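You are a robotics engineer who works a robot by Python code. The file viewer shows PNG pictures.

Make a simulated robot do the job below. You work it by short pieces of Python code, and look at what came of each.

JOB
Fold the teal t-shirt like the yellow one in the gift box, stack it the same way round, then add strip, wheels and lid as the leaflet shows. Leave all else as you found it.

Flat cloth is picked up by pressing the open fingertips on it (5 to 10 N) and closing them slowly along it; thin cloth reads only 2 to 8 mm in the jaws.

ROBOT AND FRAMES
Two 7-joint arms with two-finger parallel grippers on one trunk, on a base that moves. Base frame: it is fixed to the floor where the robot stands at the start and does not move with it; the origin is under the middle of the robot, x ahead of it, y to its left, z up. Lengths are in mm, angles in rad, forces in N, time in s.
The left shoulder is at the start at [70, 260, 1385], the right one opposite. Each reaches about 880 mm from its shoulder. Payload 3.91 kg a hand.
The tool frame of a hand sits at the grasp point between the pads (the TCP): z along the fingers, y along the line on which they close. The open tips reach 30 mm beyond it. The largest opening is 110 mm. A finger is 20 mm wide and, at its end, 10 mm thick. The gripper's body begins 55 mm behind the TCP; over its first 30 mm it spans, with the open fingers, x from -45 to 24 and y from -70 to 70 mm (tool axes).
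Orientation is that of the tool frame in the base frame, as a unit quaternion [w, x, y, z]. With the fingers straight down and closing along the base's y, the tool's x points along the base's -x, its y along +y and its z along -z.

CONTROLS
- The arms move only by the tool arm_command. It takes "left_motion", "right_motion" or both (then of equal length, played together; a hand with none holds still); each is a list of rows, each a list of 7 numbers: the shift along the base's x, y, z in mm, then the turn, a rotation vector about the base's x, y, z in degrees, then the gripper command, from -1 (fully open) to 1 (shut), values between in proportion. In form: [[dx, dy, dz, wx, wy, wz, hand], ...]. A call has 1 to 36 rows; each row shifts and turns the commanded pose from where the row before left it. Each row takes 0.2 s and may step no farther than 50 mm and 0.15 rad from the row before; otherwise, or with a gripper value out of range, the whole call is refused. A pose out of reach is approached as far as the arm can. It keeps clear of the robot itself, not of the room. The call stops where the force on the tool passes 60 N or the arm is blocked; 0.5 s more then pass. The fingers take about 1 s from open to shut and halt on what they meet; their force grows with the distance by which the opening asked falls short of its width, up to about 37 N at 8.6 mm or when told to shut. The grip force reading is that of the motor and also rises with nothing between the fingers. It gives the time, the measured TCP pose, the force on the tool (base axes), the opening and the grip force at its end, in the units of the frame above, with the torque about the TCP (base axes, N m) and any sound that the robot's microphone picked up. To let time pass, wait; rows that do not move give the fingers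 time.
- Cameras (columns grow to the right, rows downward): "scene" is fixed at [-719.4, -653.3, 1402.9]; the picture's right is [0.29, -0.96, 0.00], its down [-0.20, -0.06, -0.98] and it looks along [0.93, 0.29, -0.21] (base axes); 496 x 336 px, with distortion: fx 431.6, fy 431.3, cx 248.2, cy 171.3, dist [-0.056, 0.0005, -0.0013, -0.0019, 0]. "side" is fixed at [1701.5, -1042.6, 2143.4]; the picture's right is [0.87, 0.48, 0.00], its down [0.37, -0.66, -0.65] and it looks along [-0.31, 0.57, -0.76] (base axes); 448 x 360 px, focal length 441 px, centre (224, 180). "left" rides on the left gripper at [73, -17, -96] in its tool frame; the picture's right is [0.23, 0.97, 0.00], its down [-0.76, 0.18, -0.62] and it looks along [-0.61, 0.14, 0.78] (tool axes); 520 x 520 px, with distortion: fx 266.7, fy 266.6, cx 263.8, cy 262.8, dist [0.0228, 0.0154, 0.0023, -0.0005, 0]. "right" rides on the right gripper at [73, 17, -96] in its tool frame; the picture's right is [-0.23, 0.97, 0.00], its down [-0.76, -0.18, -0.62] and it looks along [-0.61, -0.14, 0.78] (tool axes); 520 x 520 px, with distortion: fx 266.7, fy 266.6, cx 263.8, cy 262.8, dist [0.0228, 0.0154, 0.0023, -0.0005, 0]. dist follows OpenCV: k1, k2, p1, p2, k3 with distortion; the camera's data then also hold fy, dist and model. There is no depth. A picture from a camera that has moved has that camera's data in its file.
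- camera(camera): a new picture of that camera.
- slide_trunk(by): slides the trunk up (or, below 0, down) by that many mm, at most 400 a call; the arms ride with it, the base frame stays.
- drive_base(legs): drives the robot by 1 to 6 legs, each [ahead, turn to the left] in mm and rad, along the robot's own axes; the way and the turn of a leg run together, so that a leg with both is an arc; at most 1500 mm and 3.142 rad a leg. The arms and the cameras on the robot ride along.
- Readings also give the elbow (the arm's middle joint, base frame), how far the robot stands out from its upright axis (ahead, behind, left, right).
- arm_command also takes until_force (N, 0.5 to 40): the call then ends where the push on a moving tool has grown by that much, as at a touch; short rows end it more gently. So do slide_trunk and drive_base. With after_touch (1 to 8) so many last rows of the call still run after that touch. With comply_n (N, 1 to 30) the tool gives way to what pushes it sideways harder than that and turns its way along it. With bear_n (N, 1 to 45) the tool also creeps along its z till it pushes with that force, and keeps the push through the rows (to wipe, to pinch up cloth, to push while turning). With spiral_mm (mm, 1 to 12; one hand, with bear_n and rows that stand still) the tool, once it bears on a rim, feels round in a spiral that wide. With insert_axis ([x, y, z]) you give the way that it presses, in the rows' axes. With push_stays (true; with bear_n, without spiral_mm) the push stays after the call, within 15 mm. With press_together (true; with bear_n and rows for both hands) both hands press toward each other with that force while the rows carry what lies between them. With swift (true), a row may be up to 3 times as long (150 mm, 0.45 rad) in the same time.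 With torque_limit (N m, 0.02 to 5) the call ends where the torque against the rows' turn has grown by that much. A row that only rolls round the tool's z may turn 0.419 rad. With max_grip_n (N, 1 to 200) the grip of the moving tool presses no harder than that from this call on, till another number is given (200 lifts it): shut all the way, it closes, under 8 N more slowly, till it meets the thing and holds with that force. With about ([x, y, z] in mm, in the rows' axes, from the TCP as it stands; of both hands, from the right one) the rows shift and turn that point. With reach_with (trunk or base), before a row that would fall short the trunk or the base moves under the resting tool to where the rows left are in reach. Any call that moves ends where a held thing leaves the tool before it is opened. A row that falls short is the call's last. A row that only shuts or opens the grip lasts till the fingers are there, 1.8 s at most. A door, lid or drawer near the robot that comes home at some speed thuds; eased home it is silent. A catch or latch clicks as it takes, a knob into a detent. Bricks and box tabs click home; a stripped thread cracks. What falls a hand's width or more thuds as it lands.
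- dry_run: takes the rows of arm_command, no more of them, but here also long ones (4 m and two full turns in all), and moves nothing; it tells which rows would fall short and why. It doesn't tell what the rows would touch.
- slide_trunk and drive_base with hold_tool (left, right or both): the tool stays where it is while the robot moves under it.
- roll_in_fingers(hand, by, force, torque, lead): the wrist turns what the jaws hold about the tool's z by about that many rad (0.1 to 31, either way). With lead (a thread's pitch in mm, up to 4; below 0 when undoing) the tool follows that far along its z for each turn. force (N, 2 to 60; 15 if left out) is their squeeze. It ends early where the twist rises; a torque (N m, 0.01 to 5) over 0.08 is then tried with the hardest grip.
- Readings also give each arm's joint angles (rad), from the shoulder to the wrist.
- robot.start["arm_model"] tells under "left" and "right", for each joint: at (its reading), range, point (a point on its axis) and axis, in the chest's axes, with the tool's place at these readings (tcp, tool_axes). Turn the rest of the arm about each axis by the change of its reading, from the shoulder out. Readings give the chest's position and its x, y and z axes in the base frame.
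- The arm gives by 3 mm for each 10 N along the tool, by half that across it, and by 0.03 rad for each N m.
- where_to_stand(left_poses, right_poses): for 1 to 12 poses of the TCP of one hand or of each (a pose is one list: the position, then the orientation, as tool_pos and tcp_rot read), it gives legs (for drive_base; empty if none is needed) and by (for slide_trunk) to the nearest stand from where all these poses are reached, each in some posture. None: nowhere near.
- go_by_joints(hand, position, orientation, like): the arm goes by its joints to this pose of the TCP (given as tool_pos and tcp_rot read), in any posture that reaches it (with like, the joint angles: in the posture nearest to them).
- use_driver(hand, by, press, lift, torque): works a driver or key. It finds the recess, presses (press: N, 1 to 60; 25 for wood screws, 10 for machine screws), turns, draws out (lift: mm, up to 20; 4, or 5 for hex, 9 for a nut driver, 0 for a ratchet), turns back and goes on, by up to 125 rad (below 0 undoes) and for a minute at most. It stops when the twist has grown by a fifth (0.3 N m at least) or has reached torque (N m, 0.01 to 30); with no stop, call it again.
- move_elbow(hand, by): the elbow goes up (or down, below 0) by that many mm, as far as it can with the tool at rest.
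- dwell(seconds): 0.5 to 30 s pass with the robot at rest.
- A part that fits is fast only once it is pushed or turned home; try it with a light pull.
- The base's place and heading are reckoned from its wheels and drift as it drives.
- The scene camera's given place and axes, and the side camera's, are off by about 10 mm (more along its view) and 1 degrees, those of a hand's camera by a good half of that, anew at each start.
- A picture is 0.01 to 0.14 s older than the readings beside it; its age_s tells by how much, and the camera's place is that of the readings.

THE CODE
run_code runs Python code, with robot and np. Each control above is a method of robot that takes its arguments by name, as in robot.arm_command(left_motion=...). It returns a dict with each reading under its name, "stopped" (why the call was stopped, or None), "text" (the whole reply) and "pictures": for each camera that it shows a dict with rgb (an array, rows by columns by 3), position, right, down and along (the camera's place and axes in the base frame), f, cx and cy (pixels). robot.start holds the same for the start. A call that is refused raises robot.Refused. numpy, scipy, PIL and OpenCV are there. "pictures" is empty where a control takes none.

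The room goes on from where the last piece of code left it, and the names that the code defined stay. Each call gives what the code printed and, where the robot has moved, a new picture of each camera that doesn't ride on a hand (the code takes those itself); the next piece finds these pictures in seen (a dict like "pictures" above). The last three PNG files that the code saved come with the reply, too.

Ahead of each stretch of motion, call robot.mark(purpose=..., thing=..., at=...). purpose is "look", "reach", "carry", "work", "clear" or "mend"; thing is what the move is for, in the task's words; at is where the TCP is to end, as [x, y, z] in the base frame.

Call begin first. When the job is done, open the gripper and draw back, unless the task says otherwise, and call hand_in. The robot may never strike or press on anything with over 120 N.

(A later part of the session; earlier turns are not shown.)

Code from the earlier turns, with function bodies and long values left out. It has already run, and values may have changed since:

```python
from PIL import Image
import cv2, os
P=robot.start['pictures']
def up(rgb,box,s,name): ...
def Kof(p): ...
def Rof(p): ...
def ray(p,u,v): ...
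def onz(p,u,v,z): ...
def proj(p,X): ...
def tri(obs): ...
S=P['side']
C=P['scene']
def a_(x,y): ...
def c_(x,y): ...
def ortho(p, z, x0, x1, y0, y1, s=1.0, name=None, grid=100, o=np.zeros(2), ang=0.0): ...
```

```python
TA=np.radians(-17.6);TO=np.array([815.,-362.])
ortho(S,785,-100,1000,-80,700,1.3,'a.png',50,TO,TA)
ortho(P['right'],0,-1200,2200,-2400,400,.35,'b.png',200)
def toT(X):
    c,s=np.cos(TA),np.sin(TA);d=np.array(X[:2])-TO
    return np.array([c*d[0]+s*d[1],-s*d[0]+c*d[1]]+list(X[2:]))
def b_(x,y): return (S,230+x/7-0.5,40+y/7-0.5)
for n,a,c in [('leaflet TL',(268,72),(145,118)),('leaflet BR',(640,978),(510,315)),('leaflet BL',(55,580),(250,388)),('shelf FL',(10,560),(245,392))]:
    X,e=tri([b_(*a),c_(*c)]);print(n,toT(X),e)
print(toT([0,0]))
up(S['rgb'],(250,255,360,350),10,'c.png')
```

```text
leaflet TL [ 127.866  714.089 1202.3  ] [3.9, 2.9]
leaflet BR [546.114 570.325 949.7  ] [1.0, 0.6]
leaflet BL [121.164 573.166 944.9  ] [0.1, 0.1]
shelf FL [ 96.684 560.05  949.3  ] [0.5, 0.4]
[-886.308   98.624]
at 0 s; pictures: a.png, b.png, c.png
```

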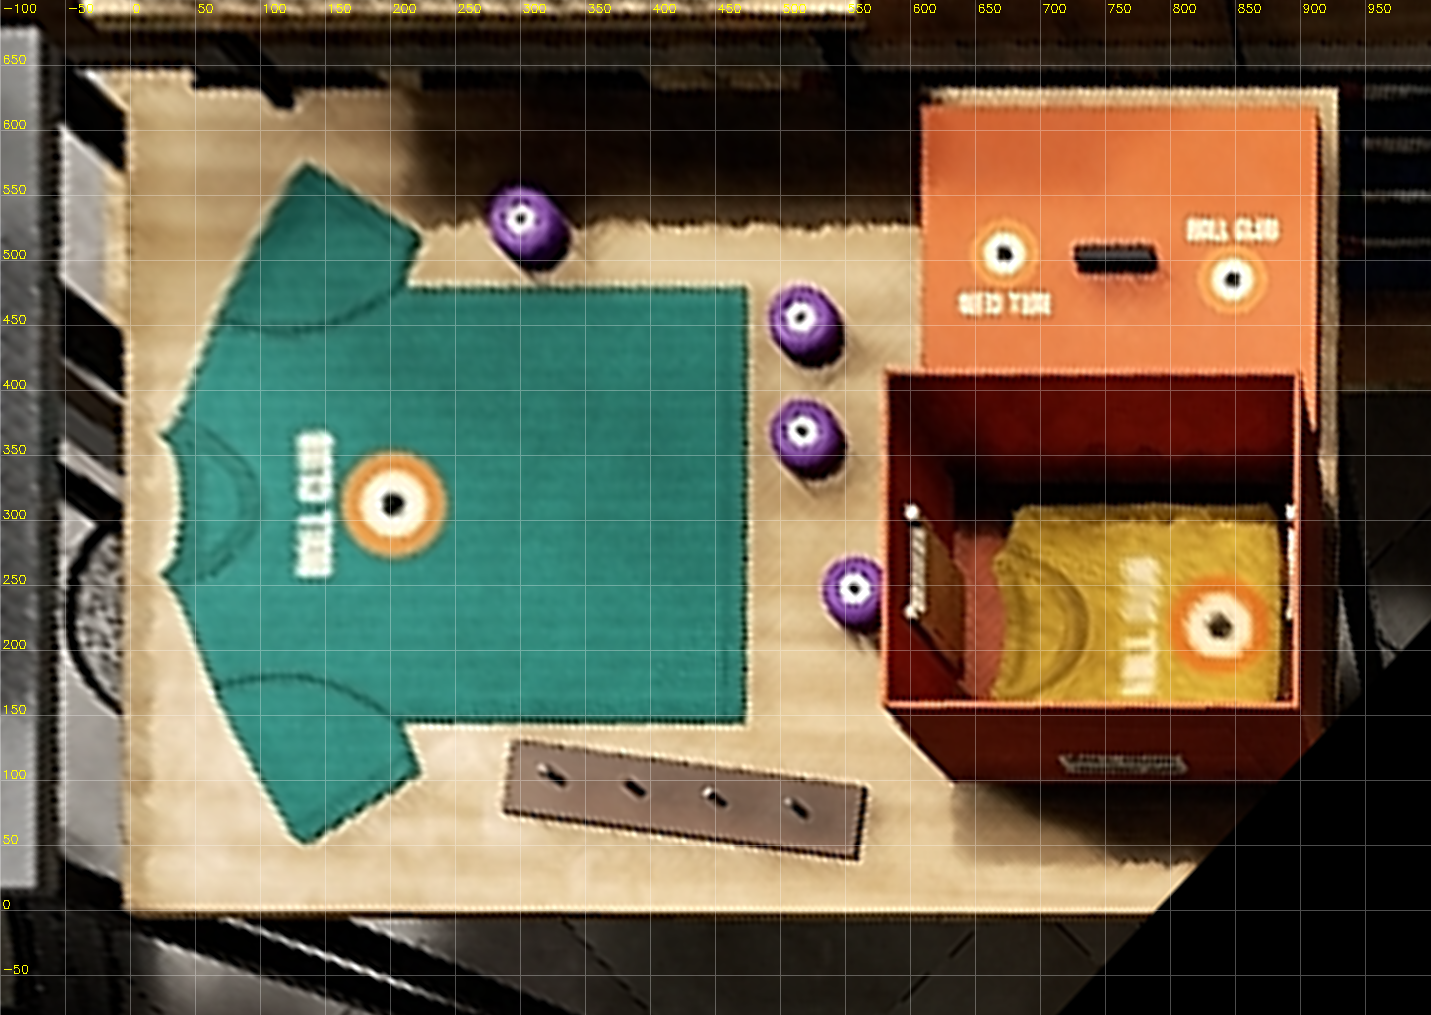

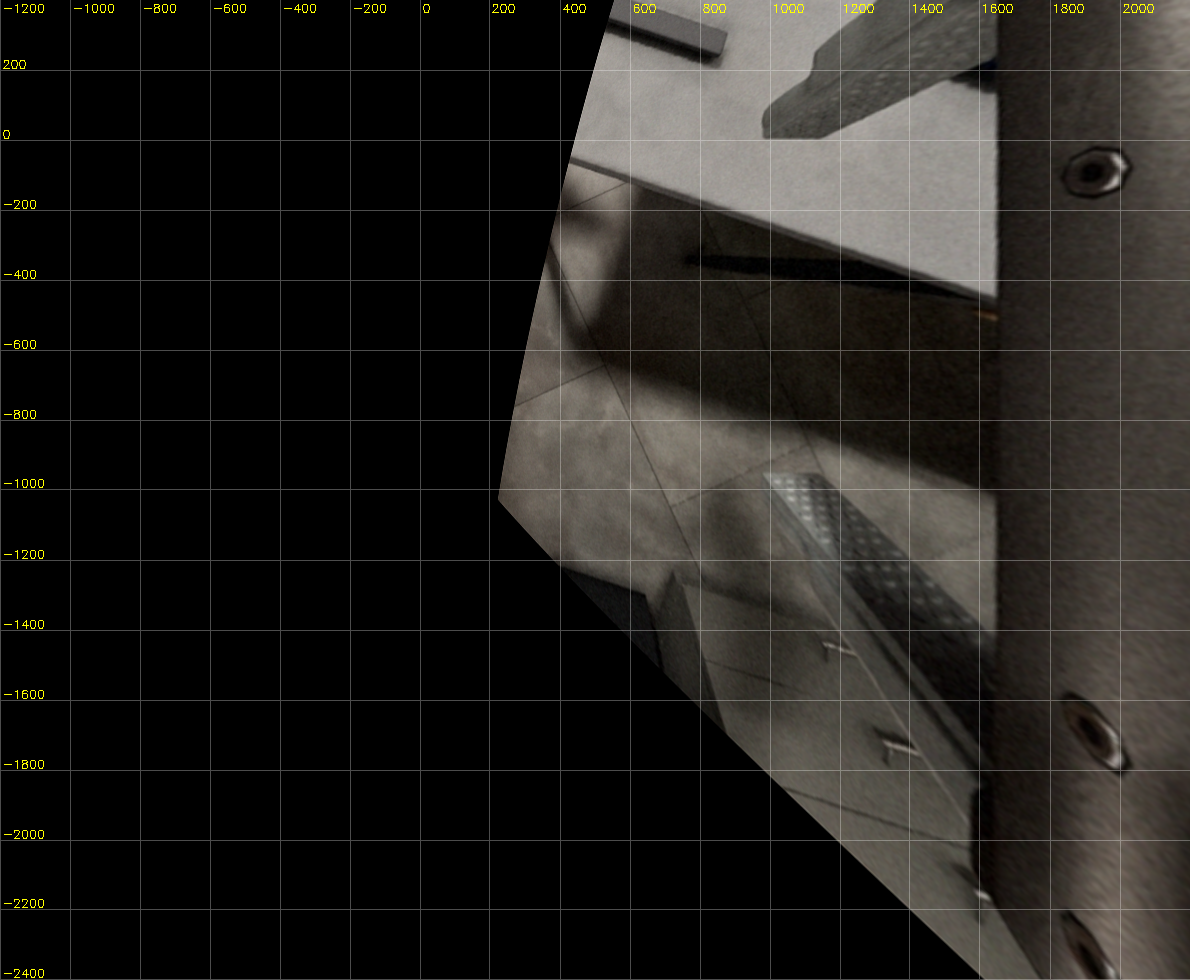

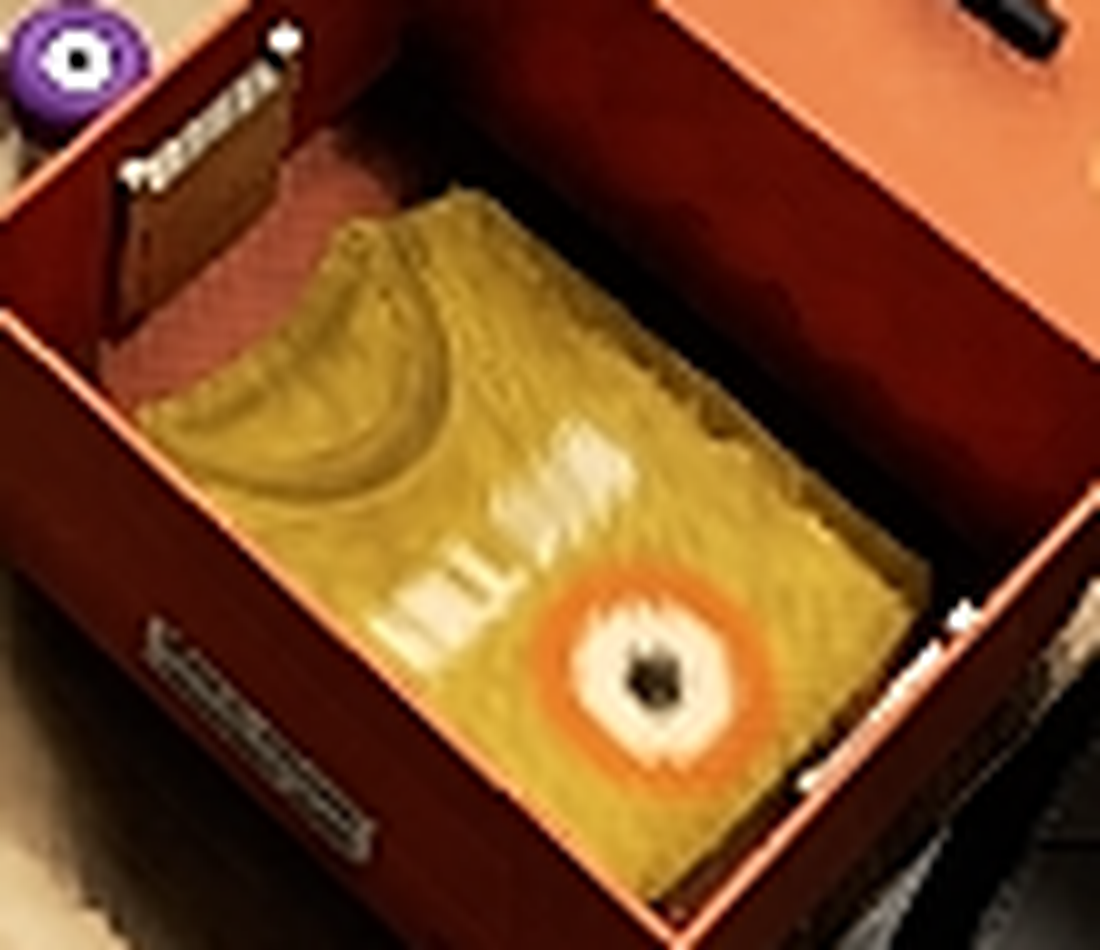

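```python
from scipy.spatial.transform import Rotation as Rot, Slerp
from scipy.optimize import least_squares
AM=robot.start['arm_model']
def rodr(a,t):
    K=np.array([[0,-a[2],a[1]],[a[2],0,-a[0]],[-a[1],a[0],0]]);return np.eye(3)+np.sin(t)*K+(1-np.cos(t))*K@K
MOD={h:dict(at=np.array(m['at']),rg=np.array(m['range']),pt=np.array(m['point']),ax=np.array(m['axis'])/np.linalg.norm(m['axis'],axis=1)[:,None],tcp=np.array(m['tcp']),R=np.array(m['tool_axes']).T) for h,m in AM.items()}
def fk(h,q):
    m=MOD[h];R=np.eye(3);t=np.zeros(3);pts=[];axs=[]
    for i in range(7):
        pts.append(R@m['pt'][i]+t);axs.append(R@m['ax'][i])
        Ri=rodr(m['ax'][i],q[i]-m['at'][i]);t=t+R@(m['pt'][i]-Ri@m['pt'][i]);R=R@Ri
    return R@m['tcp']+t,R@m['R'],np.array(pts),np.array(axs)
for h in MOD:
    p,R,pts,axs=fk(h,np.zeros(7));print(h,p,'\n',R,'\n',np.hstack([pts,axs]))
def ik(h,p,R,q0,w=0.02,marg=0.03):
    m=MOD[h];lo=m['rg'][:,0]+marg;hi=m['rg'][:,1]-marg;q0=np.clip(q0,lo+1e-3,hi-1e-3)
    def f(q):
        a,B,_,_=fk(h,q);return np.r_[(a-p)/100,Rot.from_matrix(B@R.T).as_rotvec()*2,w*(q-q0)]
    def J(q):
        a,B,pts,axs=fk(h,q);return np.vstack([np.cross(axs,a-pts).T/100,axs.T*2,w*np.eye(7)])
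    s=least_squares(f,q0,J,bounds=(lo,hi),max_nfev=60);e=f(s.x)
    return s.x,np.linalg.norm(e[:3])*100,np.linalg.norm(e[3:6])/2
R0=np.diag([-1.,1,-1])
def Rz(d): return rodr([0,0,1.],np.radians(d))
def Ry(d): return rodr([0,1.,0],np.radians(d))
def Rx(d): return rodr([1.,0,0],np.radians(d))
print(robot.dry_run(right_motion=[[-150,100,80,0,0,0,-1]],left_motion=[[-90,40,200,0,-40,0,-1]])['text'])
```

```text
left [  69.782  260.216 -878.008] 
 [[-1.  0.  0.]
 [ 0.  1. -0.]
 [-0. -0. -1.]] 
 [[  69.8    188.       0.1      0.      -1.       0.   ]
 [  69.769  260.4      0.005    1.      -0.       0.   ]
 [  69.75   260.325 -113.491   -0.       0.       1.   ]
 [ 100.818  260.261 -378.368   -0.      -1.       0.   ]
 [  69.917  260.249 -610.402    1.      -0.       0.   ]
 [  69.85   260.202 -688.008   -0.      -1.       0.   ]
 [  69.821  260.229 -743.008   -0.       0.       1.   ]]
right [  70.022 -259.948 -877.869] 
 [[-1. -0.  0.]
 [-0.  1. -0.]
 [-0. -0. -1.]] 
 [[  69.8   -187.6      0.1      0.      -1.       0.   ]
 [  69.793 -259.9      0.107   -1.      -0.      -0.   ]
 [  69.873 -259.982 -113.459    0.      -0.      -1.   ]
 [ 100.978 -259.999 -378.272    0.      -1.      -0.   ]
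 [  70.016 -259.942 -610.316   -1.      -0.      -0.   ]
 [  69.97  -259.983 -687.868    0.      -1.       0.   ]
 [  69.996 -259.933 -742.868    0.      -0.      -1.   ]]
right hand would fall short: row 1 (row 1: joint 5, 7 at its end (1 is at the shoulder); short by 47.0 mm and 0.0 rad; the last pose is in reach with the trunk moved by -50.0 mm; with reach_with the robot looks for a place from which the rows are in reach)
at 0 s; pictures: scene, side
```

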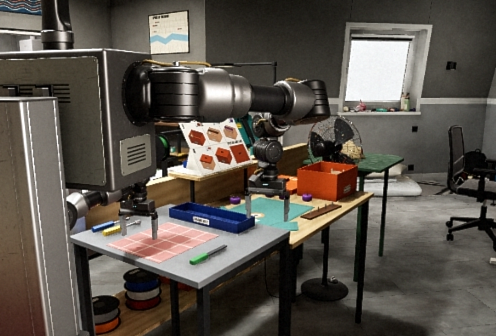

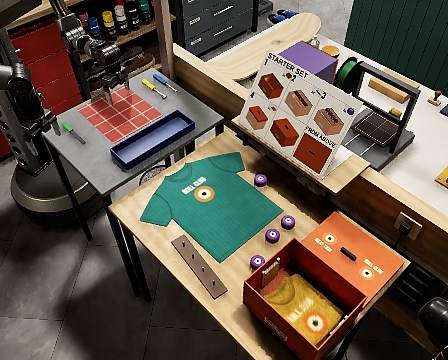

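```python
rng=np.random.default_rng(0)
def sols(h,p,R,n=12):
    out=[];m=MOD[h]
    for i in range(n):
        q0=np.array([rng.uniform(-.3,1.6),rng.uniform(-.2,1.3),rng.uniform(-1.8,.5),rng.uniform(.5,2.2),rng.uniform(-1,1),rng.uniform(-1.8,0),rng.uniform(-2.5,2.5)])
        q,e,er=ik(h,p,R,q0,w=0.003)
        if e<1.5 and er<.01: out.append(q)
    return out
def marg(h,q):
    m=MOD[h];d=np.minimum(q-m['rg'][:,0],m['rg'][:,1]-q);return d.min()
for h,p,R in [('right',[430,-250,1060],Ry(-15)@R0),('right',[450,-250,1080],Ry(-25)@R0),('left',[450,170,1100],Ry(-40)@R0)]:
    ss=sols(h,np.array(p)-[0,0,1385],R)
    print(h,p)
    for q in sorted(ss,key=lambda q:-marg(h,q))[:5]: print('  ',q.round(2),fk(h,q)[2][3].round(),round(marg(h,q),2))
# stand test in table frame: chest frame = stand
def chest(p,R,st):
    u0,v0,hd,zc=st;A=Rz(-hd);return A@(np.array(p,float)-[u0,v0,zc]),A@R
def tool(yaw,tilt=0,tdir=90):
    # yaw: direction of the tool's x (camera side) in table frame; fingers tilt by tilt toward direction tdir
    return Rz(tdir)@Ry(-tilt)@Rz(-tdir)@Rz(yaw-180)@R0
def tcp_from_tip(tip,R): return np.array(tip,float)-30*R[:,2]
for st in [(330,-200,90,1300),(330,-200,90,1385),(400,-200,90,1300)]:
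    print(st)
    for h,u in(('left',60),('right',455)):
      for yaw in (0,180):
        s=''
        for v,hh,tl in[(395,0,0),(510,365,45),(510,365,25),(330,170,30),(170,5,25),(440,0,0),(230,10,25)]:
            R=tool(yaw,tl);ss=sols(h,*chest(tcp_from_tip([u,v,785+hh],R),R,st),n=6)
            s+=' %5.2f'%(max([marg(h,q) for q in ss]) if ss else -1)
        print(h,yaw,s)
```

```text
right [430, -250, 1060]
right [450, -250, 1080]
left [450, 170, 1100]
   [ 0.28  0.33 -0.63  2.42  0.   -1.9   0.7 ] [ 196.  365. -343.] 0.09
   [ 0.21  0.21 -0.48  2.42 -0.15 -1.9   0.66] [ 174.  327. -359.] 0.09
   [ 0.2   0.21 -0.47  2.42 -0.16 -1.9   0.66] [ 173.  324. -360.] 0.09
   [ 0.41  0.46 -0.86  2.42  0.21 -1.9   0.74] [ 229.  408. -311.] 0.09
   [ 0.17  0.14 -0.39  2.42 -0.25 -1.9   0.64] [ 163.  301. -366.] 0.09
(330, -200, 90, 1300)
left 0   0.40  0.21  0.31  0.10  0.33  0.40  0.46
left 180   0.31  0.28  0.03  0.19  0.33  0.43  0.46
right 0   0.32  0.22  0.03  0.11  0.41  0.33  0.45
right 180   0.27  0.24  0.03  0.11  0.23  0.29  0.45
(330, -200, 90, 1385)
left 0   0.49  0.40  0.21  0.39  0.59  0.30  0.50
left 180   0.47  0.40  0.15  0.48  0.59  0.40  0.70
right 0   0.37  0.40  0.13  0.37  0.68 -1.00  0.77
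right 180   0.22  0.40  0.12  0.37  0.69 -1.00  0.65
(400, -200, 90, 1300)
left 0   0.35  0.54  0.29  0.19  0.32  0.42  0.34
left 180   0.29  0.32  0.04  0.32  0.35  0.47  0.49
right 0   0.27  0.24  0.04  0.11  0.34  0.21  0.39
right 180   0.26  0.24  0.04  0.11  0.08  0.17  0.39
at 0 s; pictures: none, as the robot has not moved
```

```python
def rows_to(p0,Ra,p1,Rb,g0,g1=None,n=None,step=45,astep=0.13):
    d=np.array(p1,float)-p0;w=Rot.from_matrix(Rb@Ra.T).as_rotvec()
    if n is None: n=int(max(1,np.ceil(np.linalg.norm(d)/step),np.ceil(np.linalg.norm(w)/astep)))
    if g1 is None:g1=g0
    return [list(d/n)+list(np.degrees(w)/n)+[g1] for i in range(n)]
def q2R(q): return Rot.from_quat([q[1],q[2],q[3],q[0]]).as_matrix()
def R2q(R): q=Rot.from_matrix(R).as_quat();return [q[3],q[0],q[1],q[2]]
st0=robot.start
for p,R in [([440,-250,1020],Ry(-15)@Rz(-90)@R0),([440,-250,1040],Ry(-25)@Rz(-90)@R0),([440,-250,1020],Ry(-15)@Rz(90)@R0)]:
    ss=sols('right',np.array(p)-[0,0,1385],R,20);print(p,R[:,0])
    for q in sorted(ss,key=lambda q:-marg('right',q))[:6]: print('  ',q.round(2),fk('right',q)[2][3].round(),round(marg('right',q),2))
    print(robot.dry_run(right_motion=rows_to(np.array(st0['right_tool_pos']),q2R(st0['right_tcp_rot']),p,R,-1))['text'])
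```

```text
[440, -250, 1020] [-0.  1. -0.]
   [ 1.54  0.66 -1.99  2.2  -1.2  -0.53 -1.66] [ 385. -470.  -22.] 0.27
   [ 1.49  0.68 -1.9   2.19 -1.26 -0.54 -1.67] [ 381. -475.  -37.] 0.2
   [ 1.77  0.53 -2.38  2.2  -0.87 -0.51 -1.63] [ 406. -431.   45.] 0.19
   [ 1.78  0.52 -2.39  2.2  -0.85 -0.5  -1.63] [ 406. -429.   47.] 0.17
   [ 1.33  0.71 -1.67  2.19 -1.44 -0.55 -1.68] [ 369. -482.  -75.] 0.03
   [ 1.33  0.71 -1.67  2.19 -1.44 -0.55 -1.68] [ 369. -482.  -75.] 0.03
right hand would fall short: row 5, 6, 7, 8, 9, 10, 11, 12, 13 (row 5: joint 5, 7 at its end (1 is at the shoulder); short by 8.0 mm and 0.087 rad; another posture of the arm reaches the last pose; with reach_with the robot looks for a place from which the rows are in reach)
[440, -250, 1040] [-0.  1. -0.]
   [ 1.66  0.6  -2.17  2.32 -1.13 -0.75 -1.5 ] [ 397. -453.   11.] 0.19
   [ 1.52  0.66 -1.96  2.32 -1.31 -0.74 -1.5 ] [ 386. -469.  -26.] 0.15
   [ 0.37  0.61 -0.91  2.32  0.98 -1.94  1.64] [ 206. -455. -296.] 0.07
   [ 0.29  0.54 -0.76  2.32  0.84 -1.94  1.64] [ 187. -437. -315.] 0.06
   [ 0.19  0.43 -0.55  2.32  0.63 -1.94  1.63] [ 162. -402. -340.] 0.06
   [ 0.16  0.38 -0.48  2.32  0.54 -1.94  1.63] [ 153. -385. -348.] 0.06
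right hand would fall short: row 5, 6, 7, 8, 9, 10, 11, 12, 13 (row 5: joint 7 at its end (1 is at the shoulder); short by 8.0 mm and 0.087 rad; another posture of the arm reaches the last pose; with reach_with the robot looks for a place from which the rows are in reach)
[440, -250, 1020] [-0. -1. -0.]
   [ 1.66  0.6  -2.19  2.2  -1.03 -0.52  1.5 ] [ 396. -454.   13.] 0.31
   [ 1.42  0.69 -1.8   2.19 -1.34 -0.54  1.47] [ 375. -479.  -54.] 0.12
   [ 1.39  0.7  -1.76  2.19 -1.37 -0.55  1.47] [ 373. -480.  -60.] 0.1
   [ 1.33  0.71 -1.67  2.19 -1.44 -0.55  1.46] [ 369. -482.  -75.] 0.03
   [ 1.33  0.71 -1.67  2.19 -1.44 -0.55  1.46] [ 369. -482.  -75.] 0.03
   [ 1.33  0.71 -1.67  2.19 -1.44 -0.55  1.46] [ 369. -482.  -75.] 0.03
every row is in reach
at 0 s; pictures: scene, side
```

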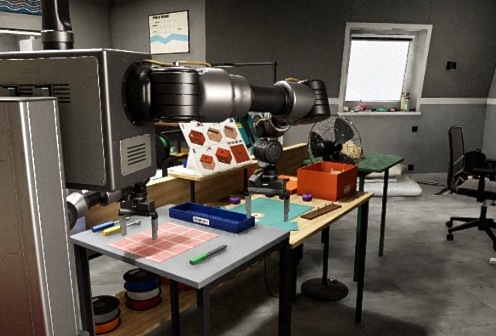

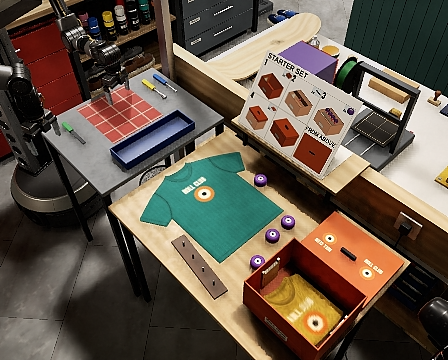

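```python
LAST={'r':robot.start}
def upd(r,show=True):
    LAST['r']={**LAST['r'],**{k:v for k,v in r.items() if k!='pictures'}}
    if show:
        L=LAST['r']
        print('t',L['t'],'stopped:',r['stopped'],'base',L['robot x, y, heading'],'chest z',L['chest position'][2])
        for h in('left','right'):
            print(' ',h,'T',toT(L[h+'_tool_pos']).round(1),'F',L[h+'_wrist_force'],'w',L[h+'_gripper_width'],'g',L[h+'_grip_force'],'q',np.round(L[h+'_joint angles'],2))
        extra=[l for l in r['text'].split('\n') if not any(l.startswith(k) for k in robot.start.keys())]
        if extra: print('  ',extra)
    return r
def pose(h):
    L=LAST['r'];return np.array(L[h+'_tool_pos'],float),q2R(L[h+'_tcp_rot'])
lm=rows_to(*pose('left'),[480,170,1085],Ry(-45)@R0,-1,n=13)
rm=rows_to(*pose('right'),[440,-250,1030],Ry(-15)@Rz(90)@R0,-1,n=13)
d=robot.dry_run(left_motion=lm,right_motion=rm);print(d['text'])
if 'every row is in reach' in d['text']:
    robot.mark(purpose='reach',thing='teal t-shirt',at=[480,170,1085])
    r=upd(robot.arm_command(left_motion=lm,right_motion=rm));print(r['text'])
    r=upd(robot.drive_base(legs=[[0,np.radians(-107.6)]]));print(r['text'])
    pl=robot.camera(camera='left')['pictures']['left'];pr=robot.camera(camera='right')['pictures']['right']
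    Image.fromarray(np.hstack([pl['rgb'][::-1,::-1],pr['rgb']])).save('a.png')
```

```text
every row is in reach
t 3.2 stopped: None base [-0.9, 1.1, -0.002] chest z 1383.8
  left T [-480.2  405.7 1084.5] F [-0.8, -0.7, -0.2] w 110.0 g 0.0 q [ 0.27  0.35 -0.58  2.34 -0.18 -1.72  0.84]
  right T [-391.5   -7.  1029.8] F [0.0, -0.3, 0.1] w 110.0 g 0.1 q [ 1.58  0.66 -2.    2.22 -1.21 -0.51  1.51]
   ["left joints allow a turn about the tool's z of: [3.84, -2.094]", "right joints allow a turn about the tool's z of: [1.396, -4.538]"]
t: 3.2
left_tool_pos: [479.9, 169.9, 1084.5]
left_tcp_rot: [0.383, 0.002, 0.924, -0.001]
left_wrist_force: [-0.8, -0.7, -0.2]
left_ft_torque: [0.06, -0.07, 0.14]
left_gripper_width: 110.0
left_grip_force: 0.0
left_joint angles: [0.267, 0.347, -0.585, 2.335, -0.178, -1.719, 0.843]
left_elbow: [190.0, 373.0, 1042.0]
right_tool_pos: [439.7, -250.3, 1029.8]
right_tcp_rot: [-0.092, 0.702, -0.7, 0.092]
right_wrist_force: [0.0, -0.3, 0.1]
right_ft_torque: [0.04, 0.0, 0.01]
right_gripper_width: 110.0
right_grip_force: 0.1
right_joint angles: [1.576, 0.66, -1.998, 2.22, -1.206, -0.508, 1.506]
right_elbow: [386.0, -470.0, 1373.0]
left joints allow a turn about the tool's z of: [3.84, -2.094]
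right joints allow a turn about the tool's z of: [1.396, -4.538]
trunk travel left (down, up): [-895.0, 45.0]
robot x, y, heading: [-0.9, 1.1, -0.002]
stands out: [510.0, 280.0, 450.0, 550.0]
chest position: [0.3, -0.3, 1383.8]
chest axes: [[1.0, -0.0001, -0.0002], [0.0001, 1.0, 0.0003], [0.0002, -0.0003, 1.0]]
t 7.9 stopped: None base [0.2, 1.6, -1.839] chest z 1383.7
  left T [-698.1 -374.8 1084.1] F [-0.5, 1.0, -0.1] w 110.0 g 0.0 q [ 0.26  0.35 -0.58  2.33 -0.17 -1.72  0.84]
  right T [-1120.2  -349.9  1029.7] F [-0.2, 0.0, 0.2] w 110.0 g 0.2 q [ 1.58  0.66 -2.    2.22 -1.21 -0.51  1.51]
t: 7.9
left_tool_pos: [36.2, -508.2, 1084.1]
left_tcp_rot: [0.232, 0.736, 0.558, -0.305]
left_wrist_force: [-0.5, 1.0, -0.1]
left_ft_torque: [-0.08, -0.05, 0.15]
left_gripper_width: 110.0
left_grip_force: 0.0
left_joint angles: [0.264, 0.347, -0.581, 2.334, -0.173, -1.716, 0.836]
left_elbow: [309.0, -282.0, 1042.0]
right_tool_pos: [-358.6, -356.8, 1029.7]
right_tcp_rot: [-0.017, 0.134, 0.982, -0.129]
right_wrist_force: [-0.2, 0.0, 0.2]
right_ft_torque: [0.0, -0.03, 0.01]
right_gripper_width: 110.0
right_grip_force: 0.2
right_joint angles: [1.576, 0.661, -1.997, 2.22, -1.206, -0.508, 1.508]
right_elbow: [-556.0, -247.0, 1373.0]
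trunk travel left (down, up): [-894.0, 46.0]
robot x, y, heading: [0.2, 1.6, -1.839]
stands out: [510.0, 280.0, 450.0, 550.0]
chest position: [-0.6, -0.0, 1383.7]
chest axes: [[-0.2669, -0.9637, -0.0001], [0.9637, -0.2669, 0.0005], [-0.0005, 0.0001, 1.0]]
at 8 s; pictures: scene, side, a.png
```

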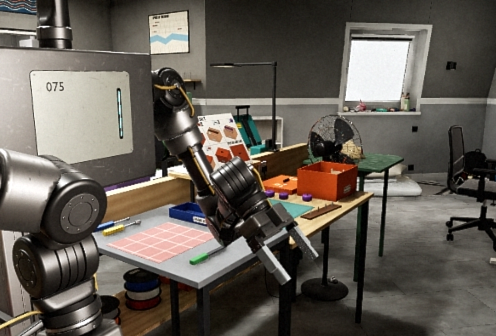

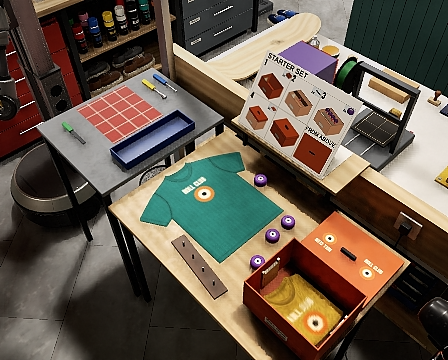

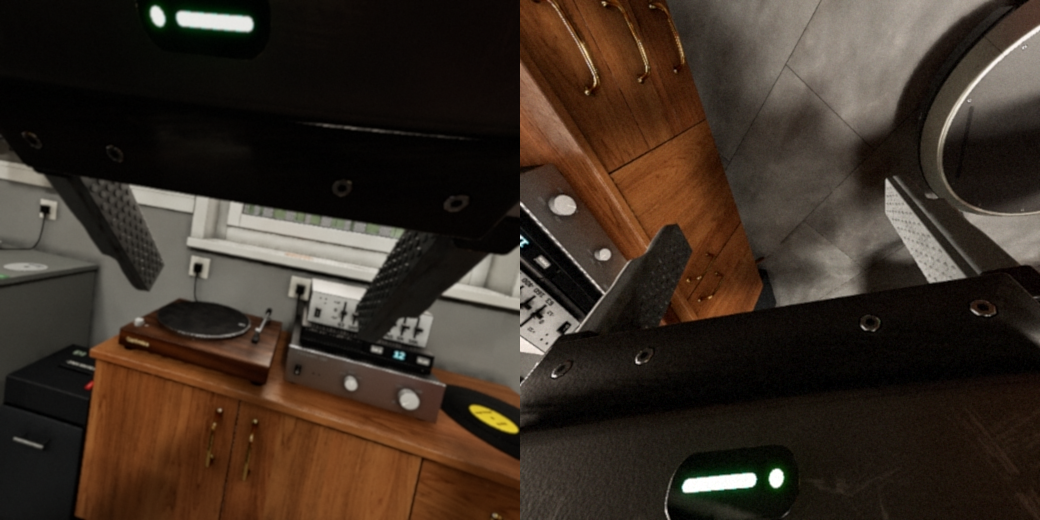

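```python
for uv in [(672-520,2),(722-520,160),(757-520,268),(772-520,300)]:
    print('floor',toT(onz(pr,*uv,0)).round())
def l_(x,y): return (pl,519-x,519-y)
for z in (700,750,800,850):
    print(z,'top edge r',[toT(onz(pr,*uv,z)).round() for uv in[(5,60),(100,205),(170,305)]],' l',[toT(onz(*l_(*uv),z)).round() for uv in[(90,350),(518,480)]])
for z in (850,900,950,1000):
    print(z,'amp',[toT(onz(*l_(*uv),z)).round() for uv in[(312,280),(440,320),(288,345),(445,382)]],'cab',toT(onz(*l_(98,266),z)).round(),toT(onz(*l_(0,280),z)).round())
print(toT(pl['position']),toT(pr['position']))
ortho(pr,0,-1500,300,-1000,400,.6,'a.png',100,TO,TA)
up(seen['side']['rgb'],(0,0,160,260),5,'b.png')
```

```text
floor [-1355.  -962.     0.]
floor [-847. -978.    0.]
floor [-183. -988.    0.]
floor [ 106. -957.    0.]
700 top edge r [array([-1241.,  -834.,   700.]), array([-994., -842.,  700.]), array([-663., -822.,  700.])]  l [array([-219., -845.,  700.]), array([-1183.,  -837.,   700.])]
750 top edge r [array([-1235.,  -772.,   750.]), array([-1018.,  -778.,   750.]), array([-727., -761.,  750.])]  l [array([-281., -772.,  750.]), array([-1125.,  -765.,   750.])]
800 top edge r [array([-1230.,  -709.,   800.]), array([-1042.,  -714.,   800.]), array([-791., -700.,  800.])]  l [array([-343., -698.,  800.]), array([-1067.,  -692.,   800.])]
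850 top edge r [array([-1224.,  -646.,   850.]), array([-1066.,  -651.,   850.]), array([-854., -638.,  850.])]  l [array([-406., -625.,  850.]), array([-1009.,  -620.,   850.])]
850 amp [array([ -788., -1699.,   850.]), array([-1263., -1374.,   850.]), array([-722., -824.,  850.]), array([-1035.,  -835.,   850.])] cab [    6. -1108.   850.] [  18. -807.  850.]
900 amp [array([ -774., -1412.,   900.]), array([-1155., -1151.,   900.]), array([-722., -711.,  900.]), array([-972., -720.,  900.])] cab [-139. -938.  900.] [-129. -697.  900.]
950 amp [array([ -760., -1124.,   950.]), array([-1046.,  -929.,   950.]), array([-721., -598.,  950.]), array([-909., -604.,  950.])] cab [-283. -768.  950.] [-276. -587.  950.]
1000 amp [array([-747., -837., 1000.]), array([-938., -706., 1000.]), array([-720., -485., 1000.]), array([-846., -489., 1000.])] cab [-428. -599. 1000.] [-423. -478. 1000.]
[-719.211 -256.158 1100.9  ] [-1194.441  -311.441  1117.   ]
at 8 s; pictures: a.png, b.png
```

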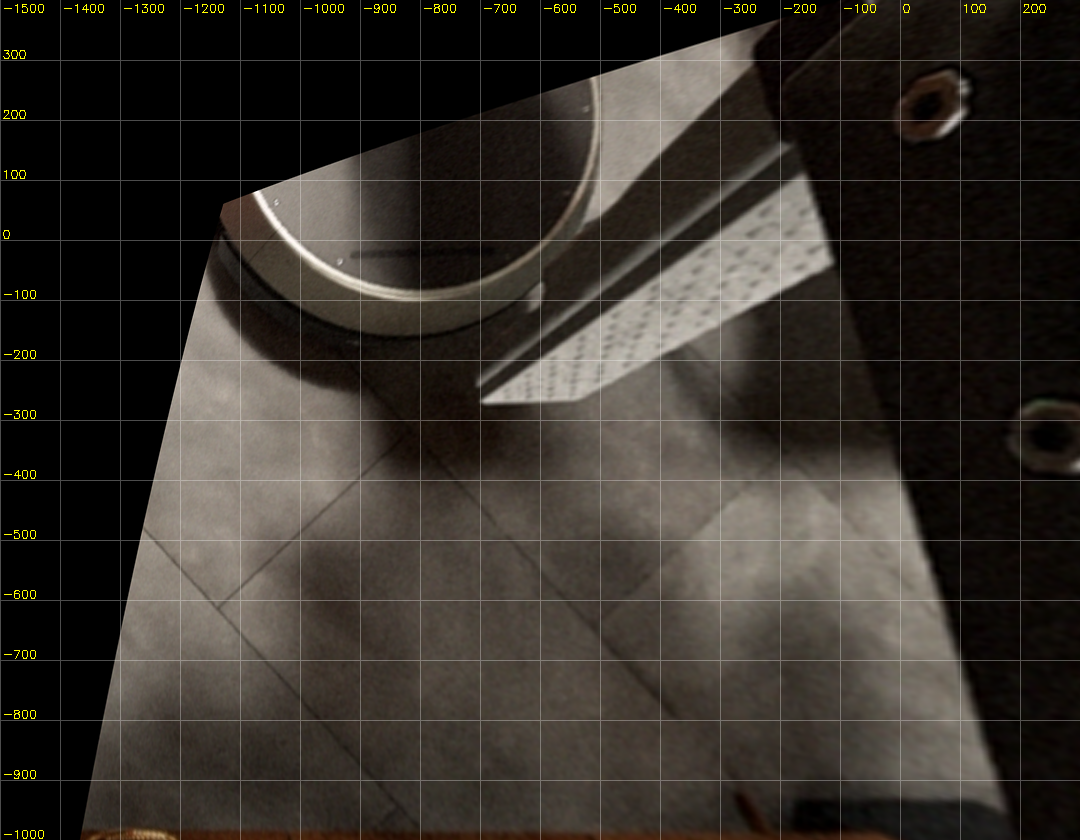

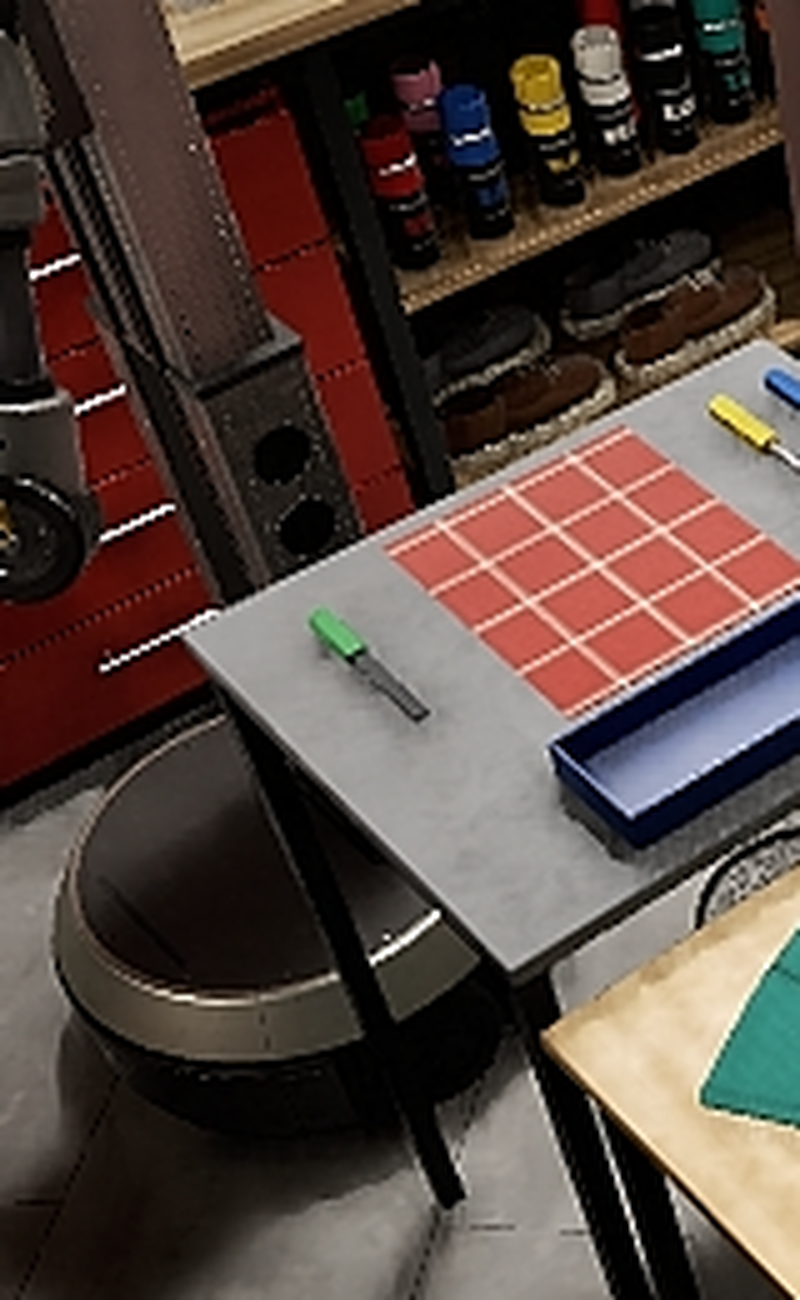

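```python
def baseT():
    x,y,h=LAST['r']['robot x, y, heading'];return np.r_[toT([x,y]),np.degrees(h-TA)]
print(baseT())
a=-np.radians(baseT()[2])
robot.mark(purpose='reach',thing='teal t-shirt',at=[1000,-100,1085])
r=upd(robot.drive_base(legs=[[115,0],[400*a,a],[600,0]]));print(baseT())
pl=robot.camera(camera='left')['pictures']['left'];pr=robot.camera(camera='right')['pictures']['right']
Image.fromarray(np.hstack([pl['rgb'][::-1,::-1],pr['rgb']])).save('a.png')
```

```text
[-886.601  100.209  -87.767]
t 16.4 stopped: None base [821.6, -770.2, -0.292] chest z 1383.7
  left T [ 606.7 -207.3 1083.5] F [-0.8, -0.5, -0.3] w 110.0 g 0.1 q [ 0.26  0.35 -0.58  2.34 -0.17 -1.72  0.83]
  right T [ 573.8 -629.2 1029.6] F [-0.1, 0.2, 0.4] w 110.0 g 0.1 q [ 1.58  0.66 -2.    2.22 -1.21 -0.51  1.51]
   ['cut short: leg 2']
[ 129.718 -387.097    0.87 ]
at 16 s; pictures: scene, side, a.png
```

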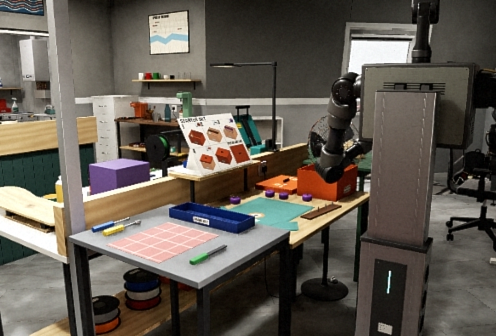

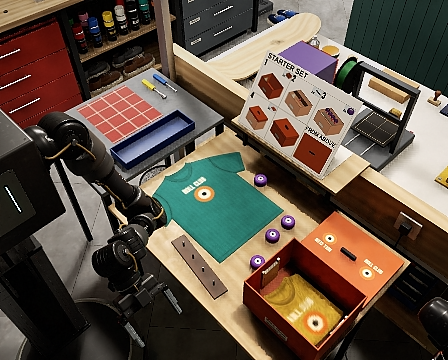

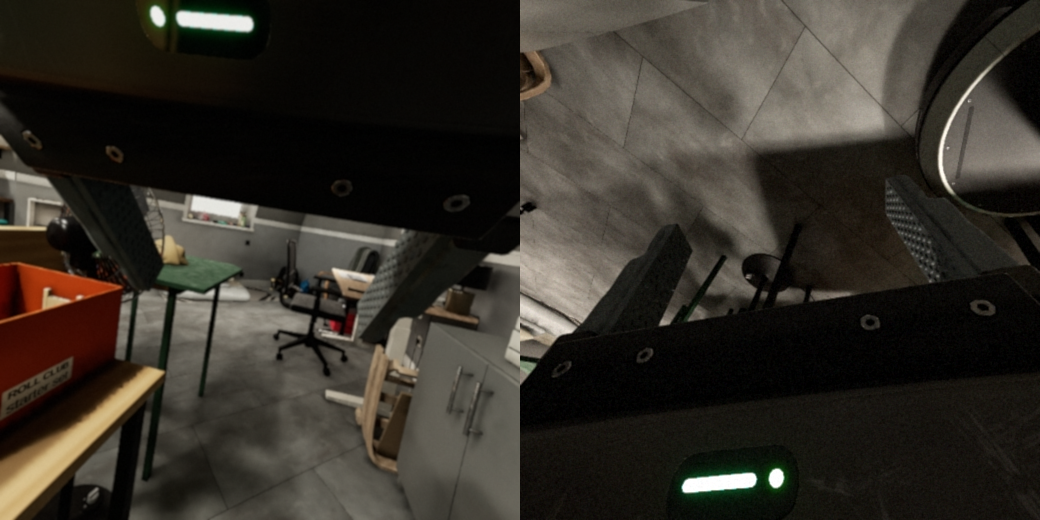

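```python
print(r['text'][-400:])
b=baseT();a=np.radians(90-b[2]);Rr=215
robot.mark(purpose='reach',thing='teal t-shirt',at=[1150,-150,1085])
r=upd(robot.drive_base(legs=[[85,0],[Rr*a,a]]));print(baseT())
def cams(name='a.png'):
    global pl,pr
    pl=robot.camera(camera='left')['pictures']['left'];pr=robot.camera(camera='right')['pictures']['right']
    im=np.hstack([pl['rgb'],pr['rgb']]);Image.fromarray(im).resize((1560,780),Image.LANCZOS).save(name)
    return pl,pr
cams()
```

```text
ip_force: 0.1
right_joint angles: [1.576, 0.66, -1.995, 2.22, -1.208, -0.508, 1.51]
right_elbow: [1057.0, -1330.0, 1373.0]
trunk travel left (down, up): [-894.0, 46.0]
robot x, y, heading: [821.6, -770.2, -0.292]
stands out: [510.0, 280.0, 450.0, 550.0]
chest position: [822.1, -770.2, 1383.7]
chest axes: [[0.9584, -0.2855, -0.001], [0.2855, 0.9584, 0.0001], [0.0009, -0.0004, 1.0]]
cut short: leg 2
t 21.7 stopped: None base [1168.2, -651.0, 1.272] chest z 1383.7
  left T [ 251.7  313.5 1083.5] F [0.2, -0.9, -0.2] w 110.0 g 0.0 q [ 0.26  0.35 -0.58  2.34 -0.17 -1.71  0.83]
  right T [ 673.1  274.6 1029.7] F [0.3, -0.4, 0.2] w 110.0 g 0.0 q [ 1.57  0.66 -2.    2.22 -1.21 -0.51  1.51]
   ['cut short: leg 2']
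[ 424.052 -168.675   90.48 ]
at 22 s; pictures: scene, side, a.png
```

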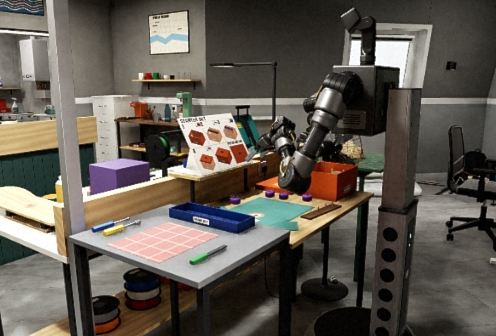

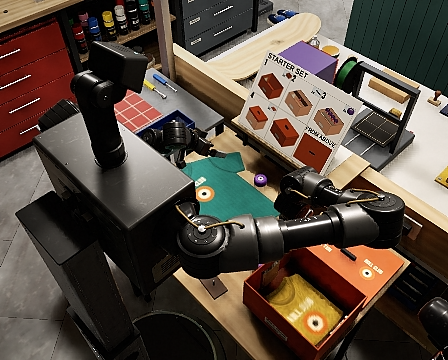

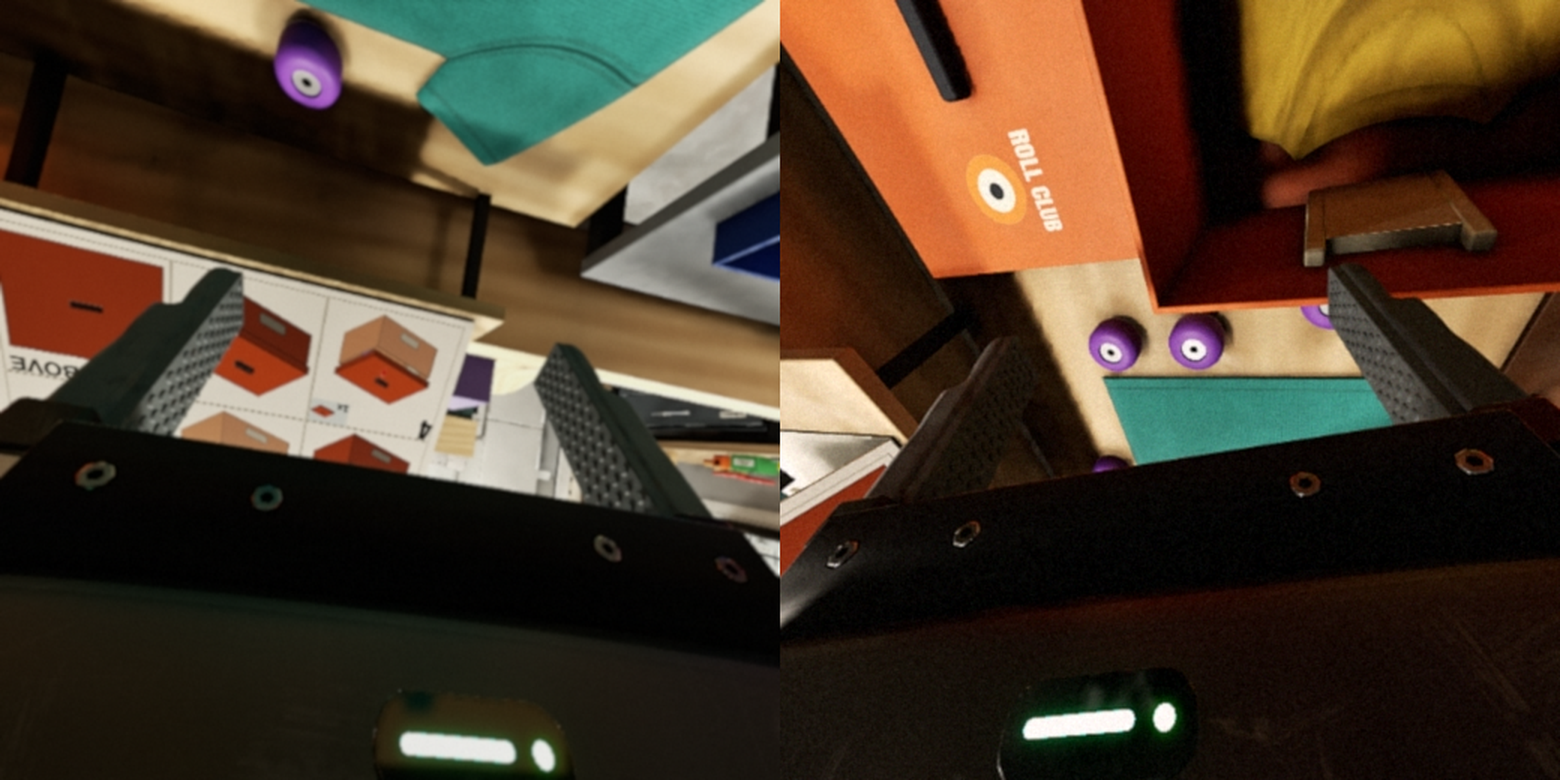

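```python
PICS={'l0':pl,'r0':pr}
def oT(p,z,u0,u1,v0,v1,s=1.5,name=None,grid=50): return ortho(p,z,u0,u1,v0,v1,s,name,grid,TO,TA)
oT(pl,785,-50,450,350,700,2.4,'a.png')
oT(pr,785,350,900,50,650,2,'b.png')
def pT(p,u,v,z): return toT(onz(p,u,v,z)).round(1)
def L_(x,y): return (pl,(x+.5)/1.5-.5,(y+.5)/1.5-.5)
def R_(x,y): return (pr,(x-780+.5)/1.5-.5,(y+.5)/1.5-.5)
print('sleeve tip',pT(*L_(488,165),785),'sleeve corner',pT(*L_(416,99),785),'armpit',pT(*L_(446,58),785),'wheel',pT(*L_(307,81),815))
print('hem',pT(*R_(1104,377),785),'wheels',pT(*R_(1111,352),815),pT(*R_(1194,349),815),'box corner',pT(*R_(1156,308),926))
print('side wheels',[pT(*a_(*w),815) for w in[(682,194),(792,361),(731,415),(671,524)]])
print(toT(pl['position']),toT(pr['position']))
up(pl['rgb'][::-1,::-1],(180,190,520,400),4,'c.png')
```

```text
sleeve tip [153.6 585.8 785. ] sleeve corner [246.5 531.4 785. ] armpit [231.  486.9 785. ] wheel [339.2 513.5 815. ]
hem [492.9 473.4 785. ] wheels [547.3 431.8 815. ] [546.  344.3 815. ] box corner [648.4 320.2 926. ]
side wheels [array([316.4, 511.4, 815. ]), array([525.9, 437.6, 815. ]), array([527.4, 353.1, 815. ]), array([567.5, 233.5, 815. ])]
[ 268.497  194.699 1100.3  ] [ 746.242  233.784 1117.2  ]
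at 22 s; pictures: a.png, b.png, c.png
```

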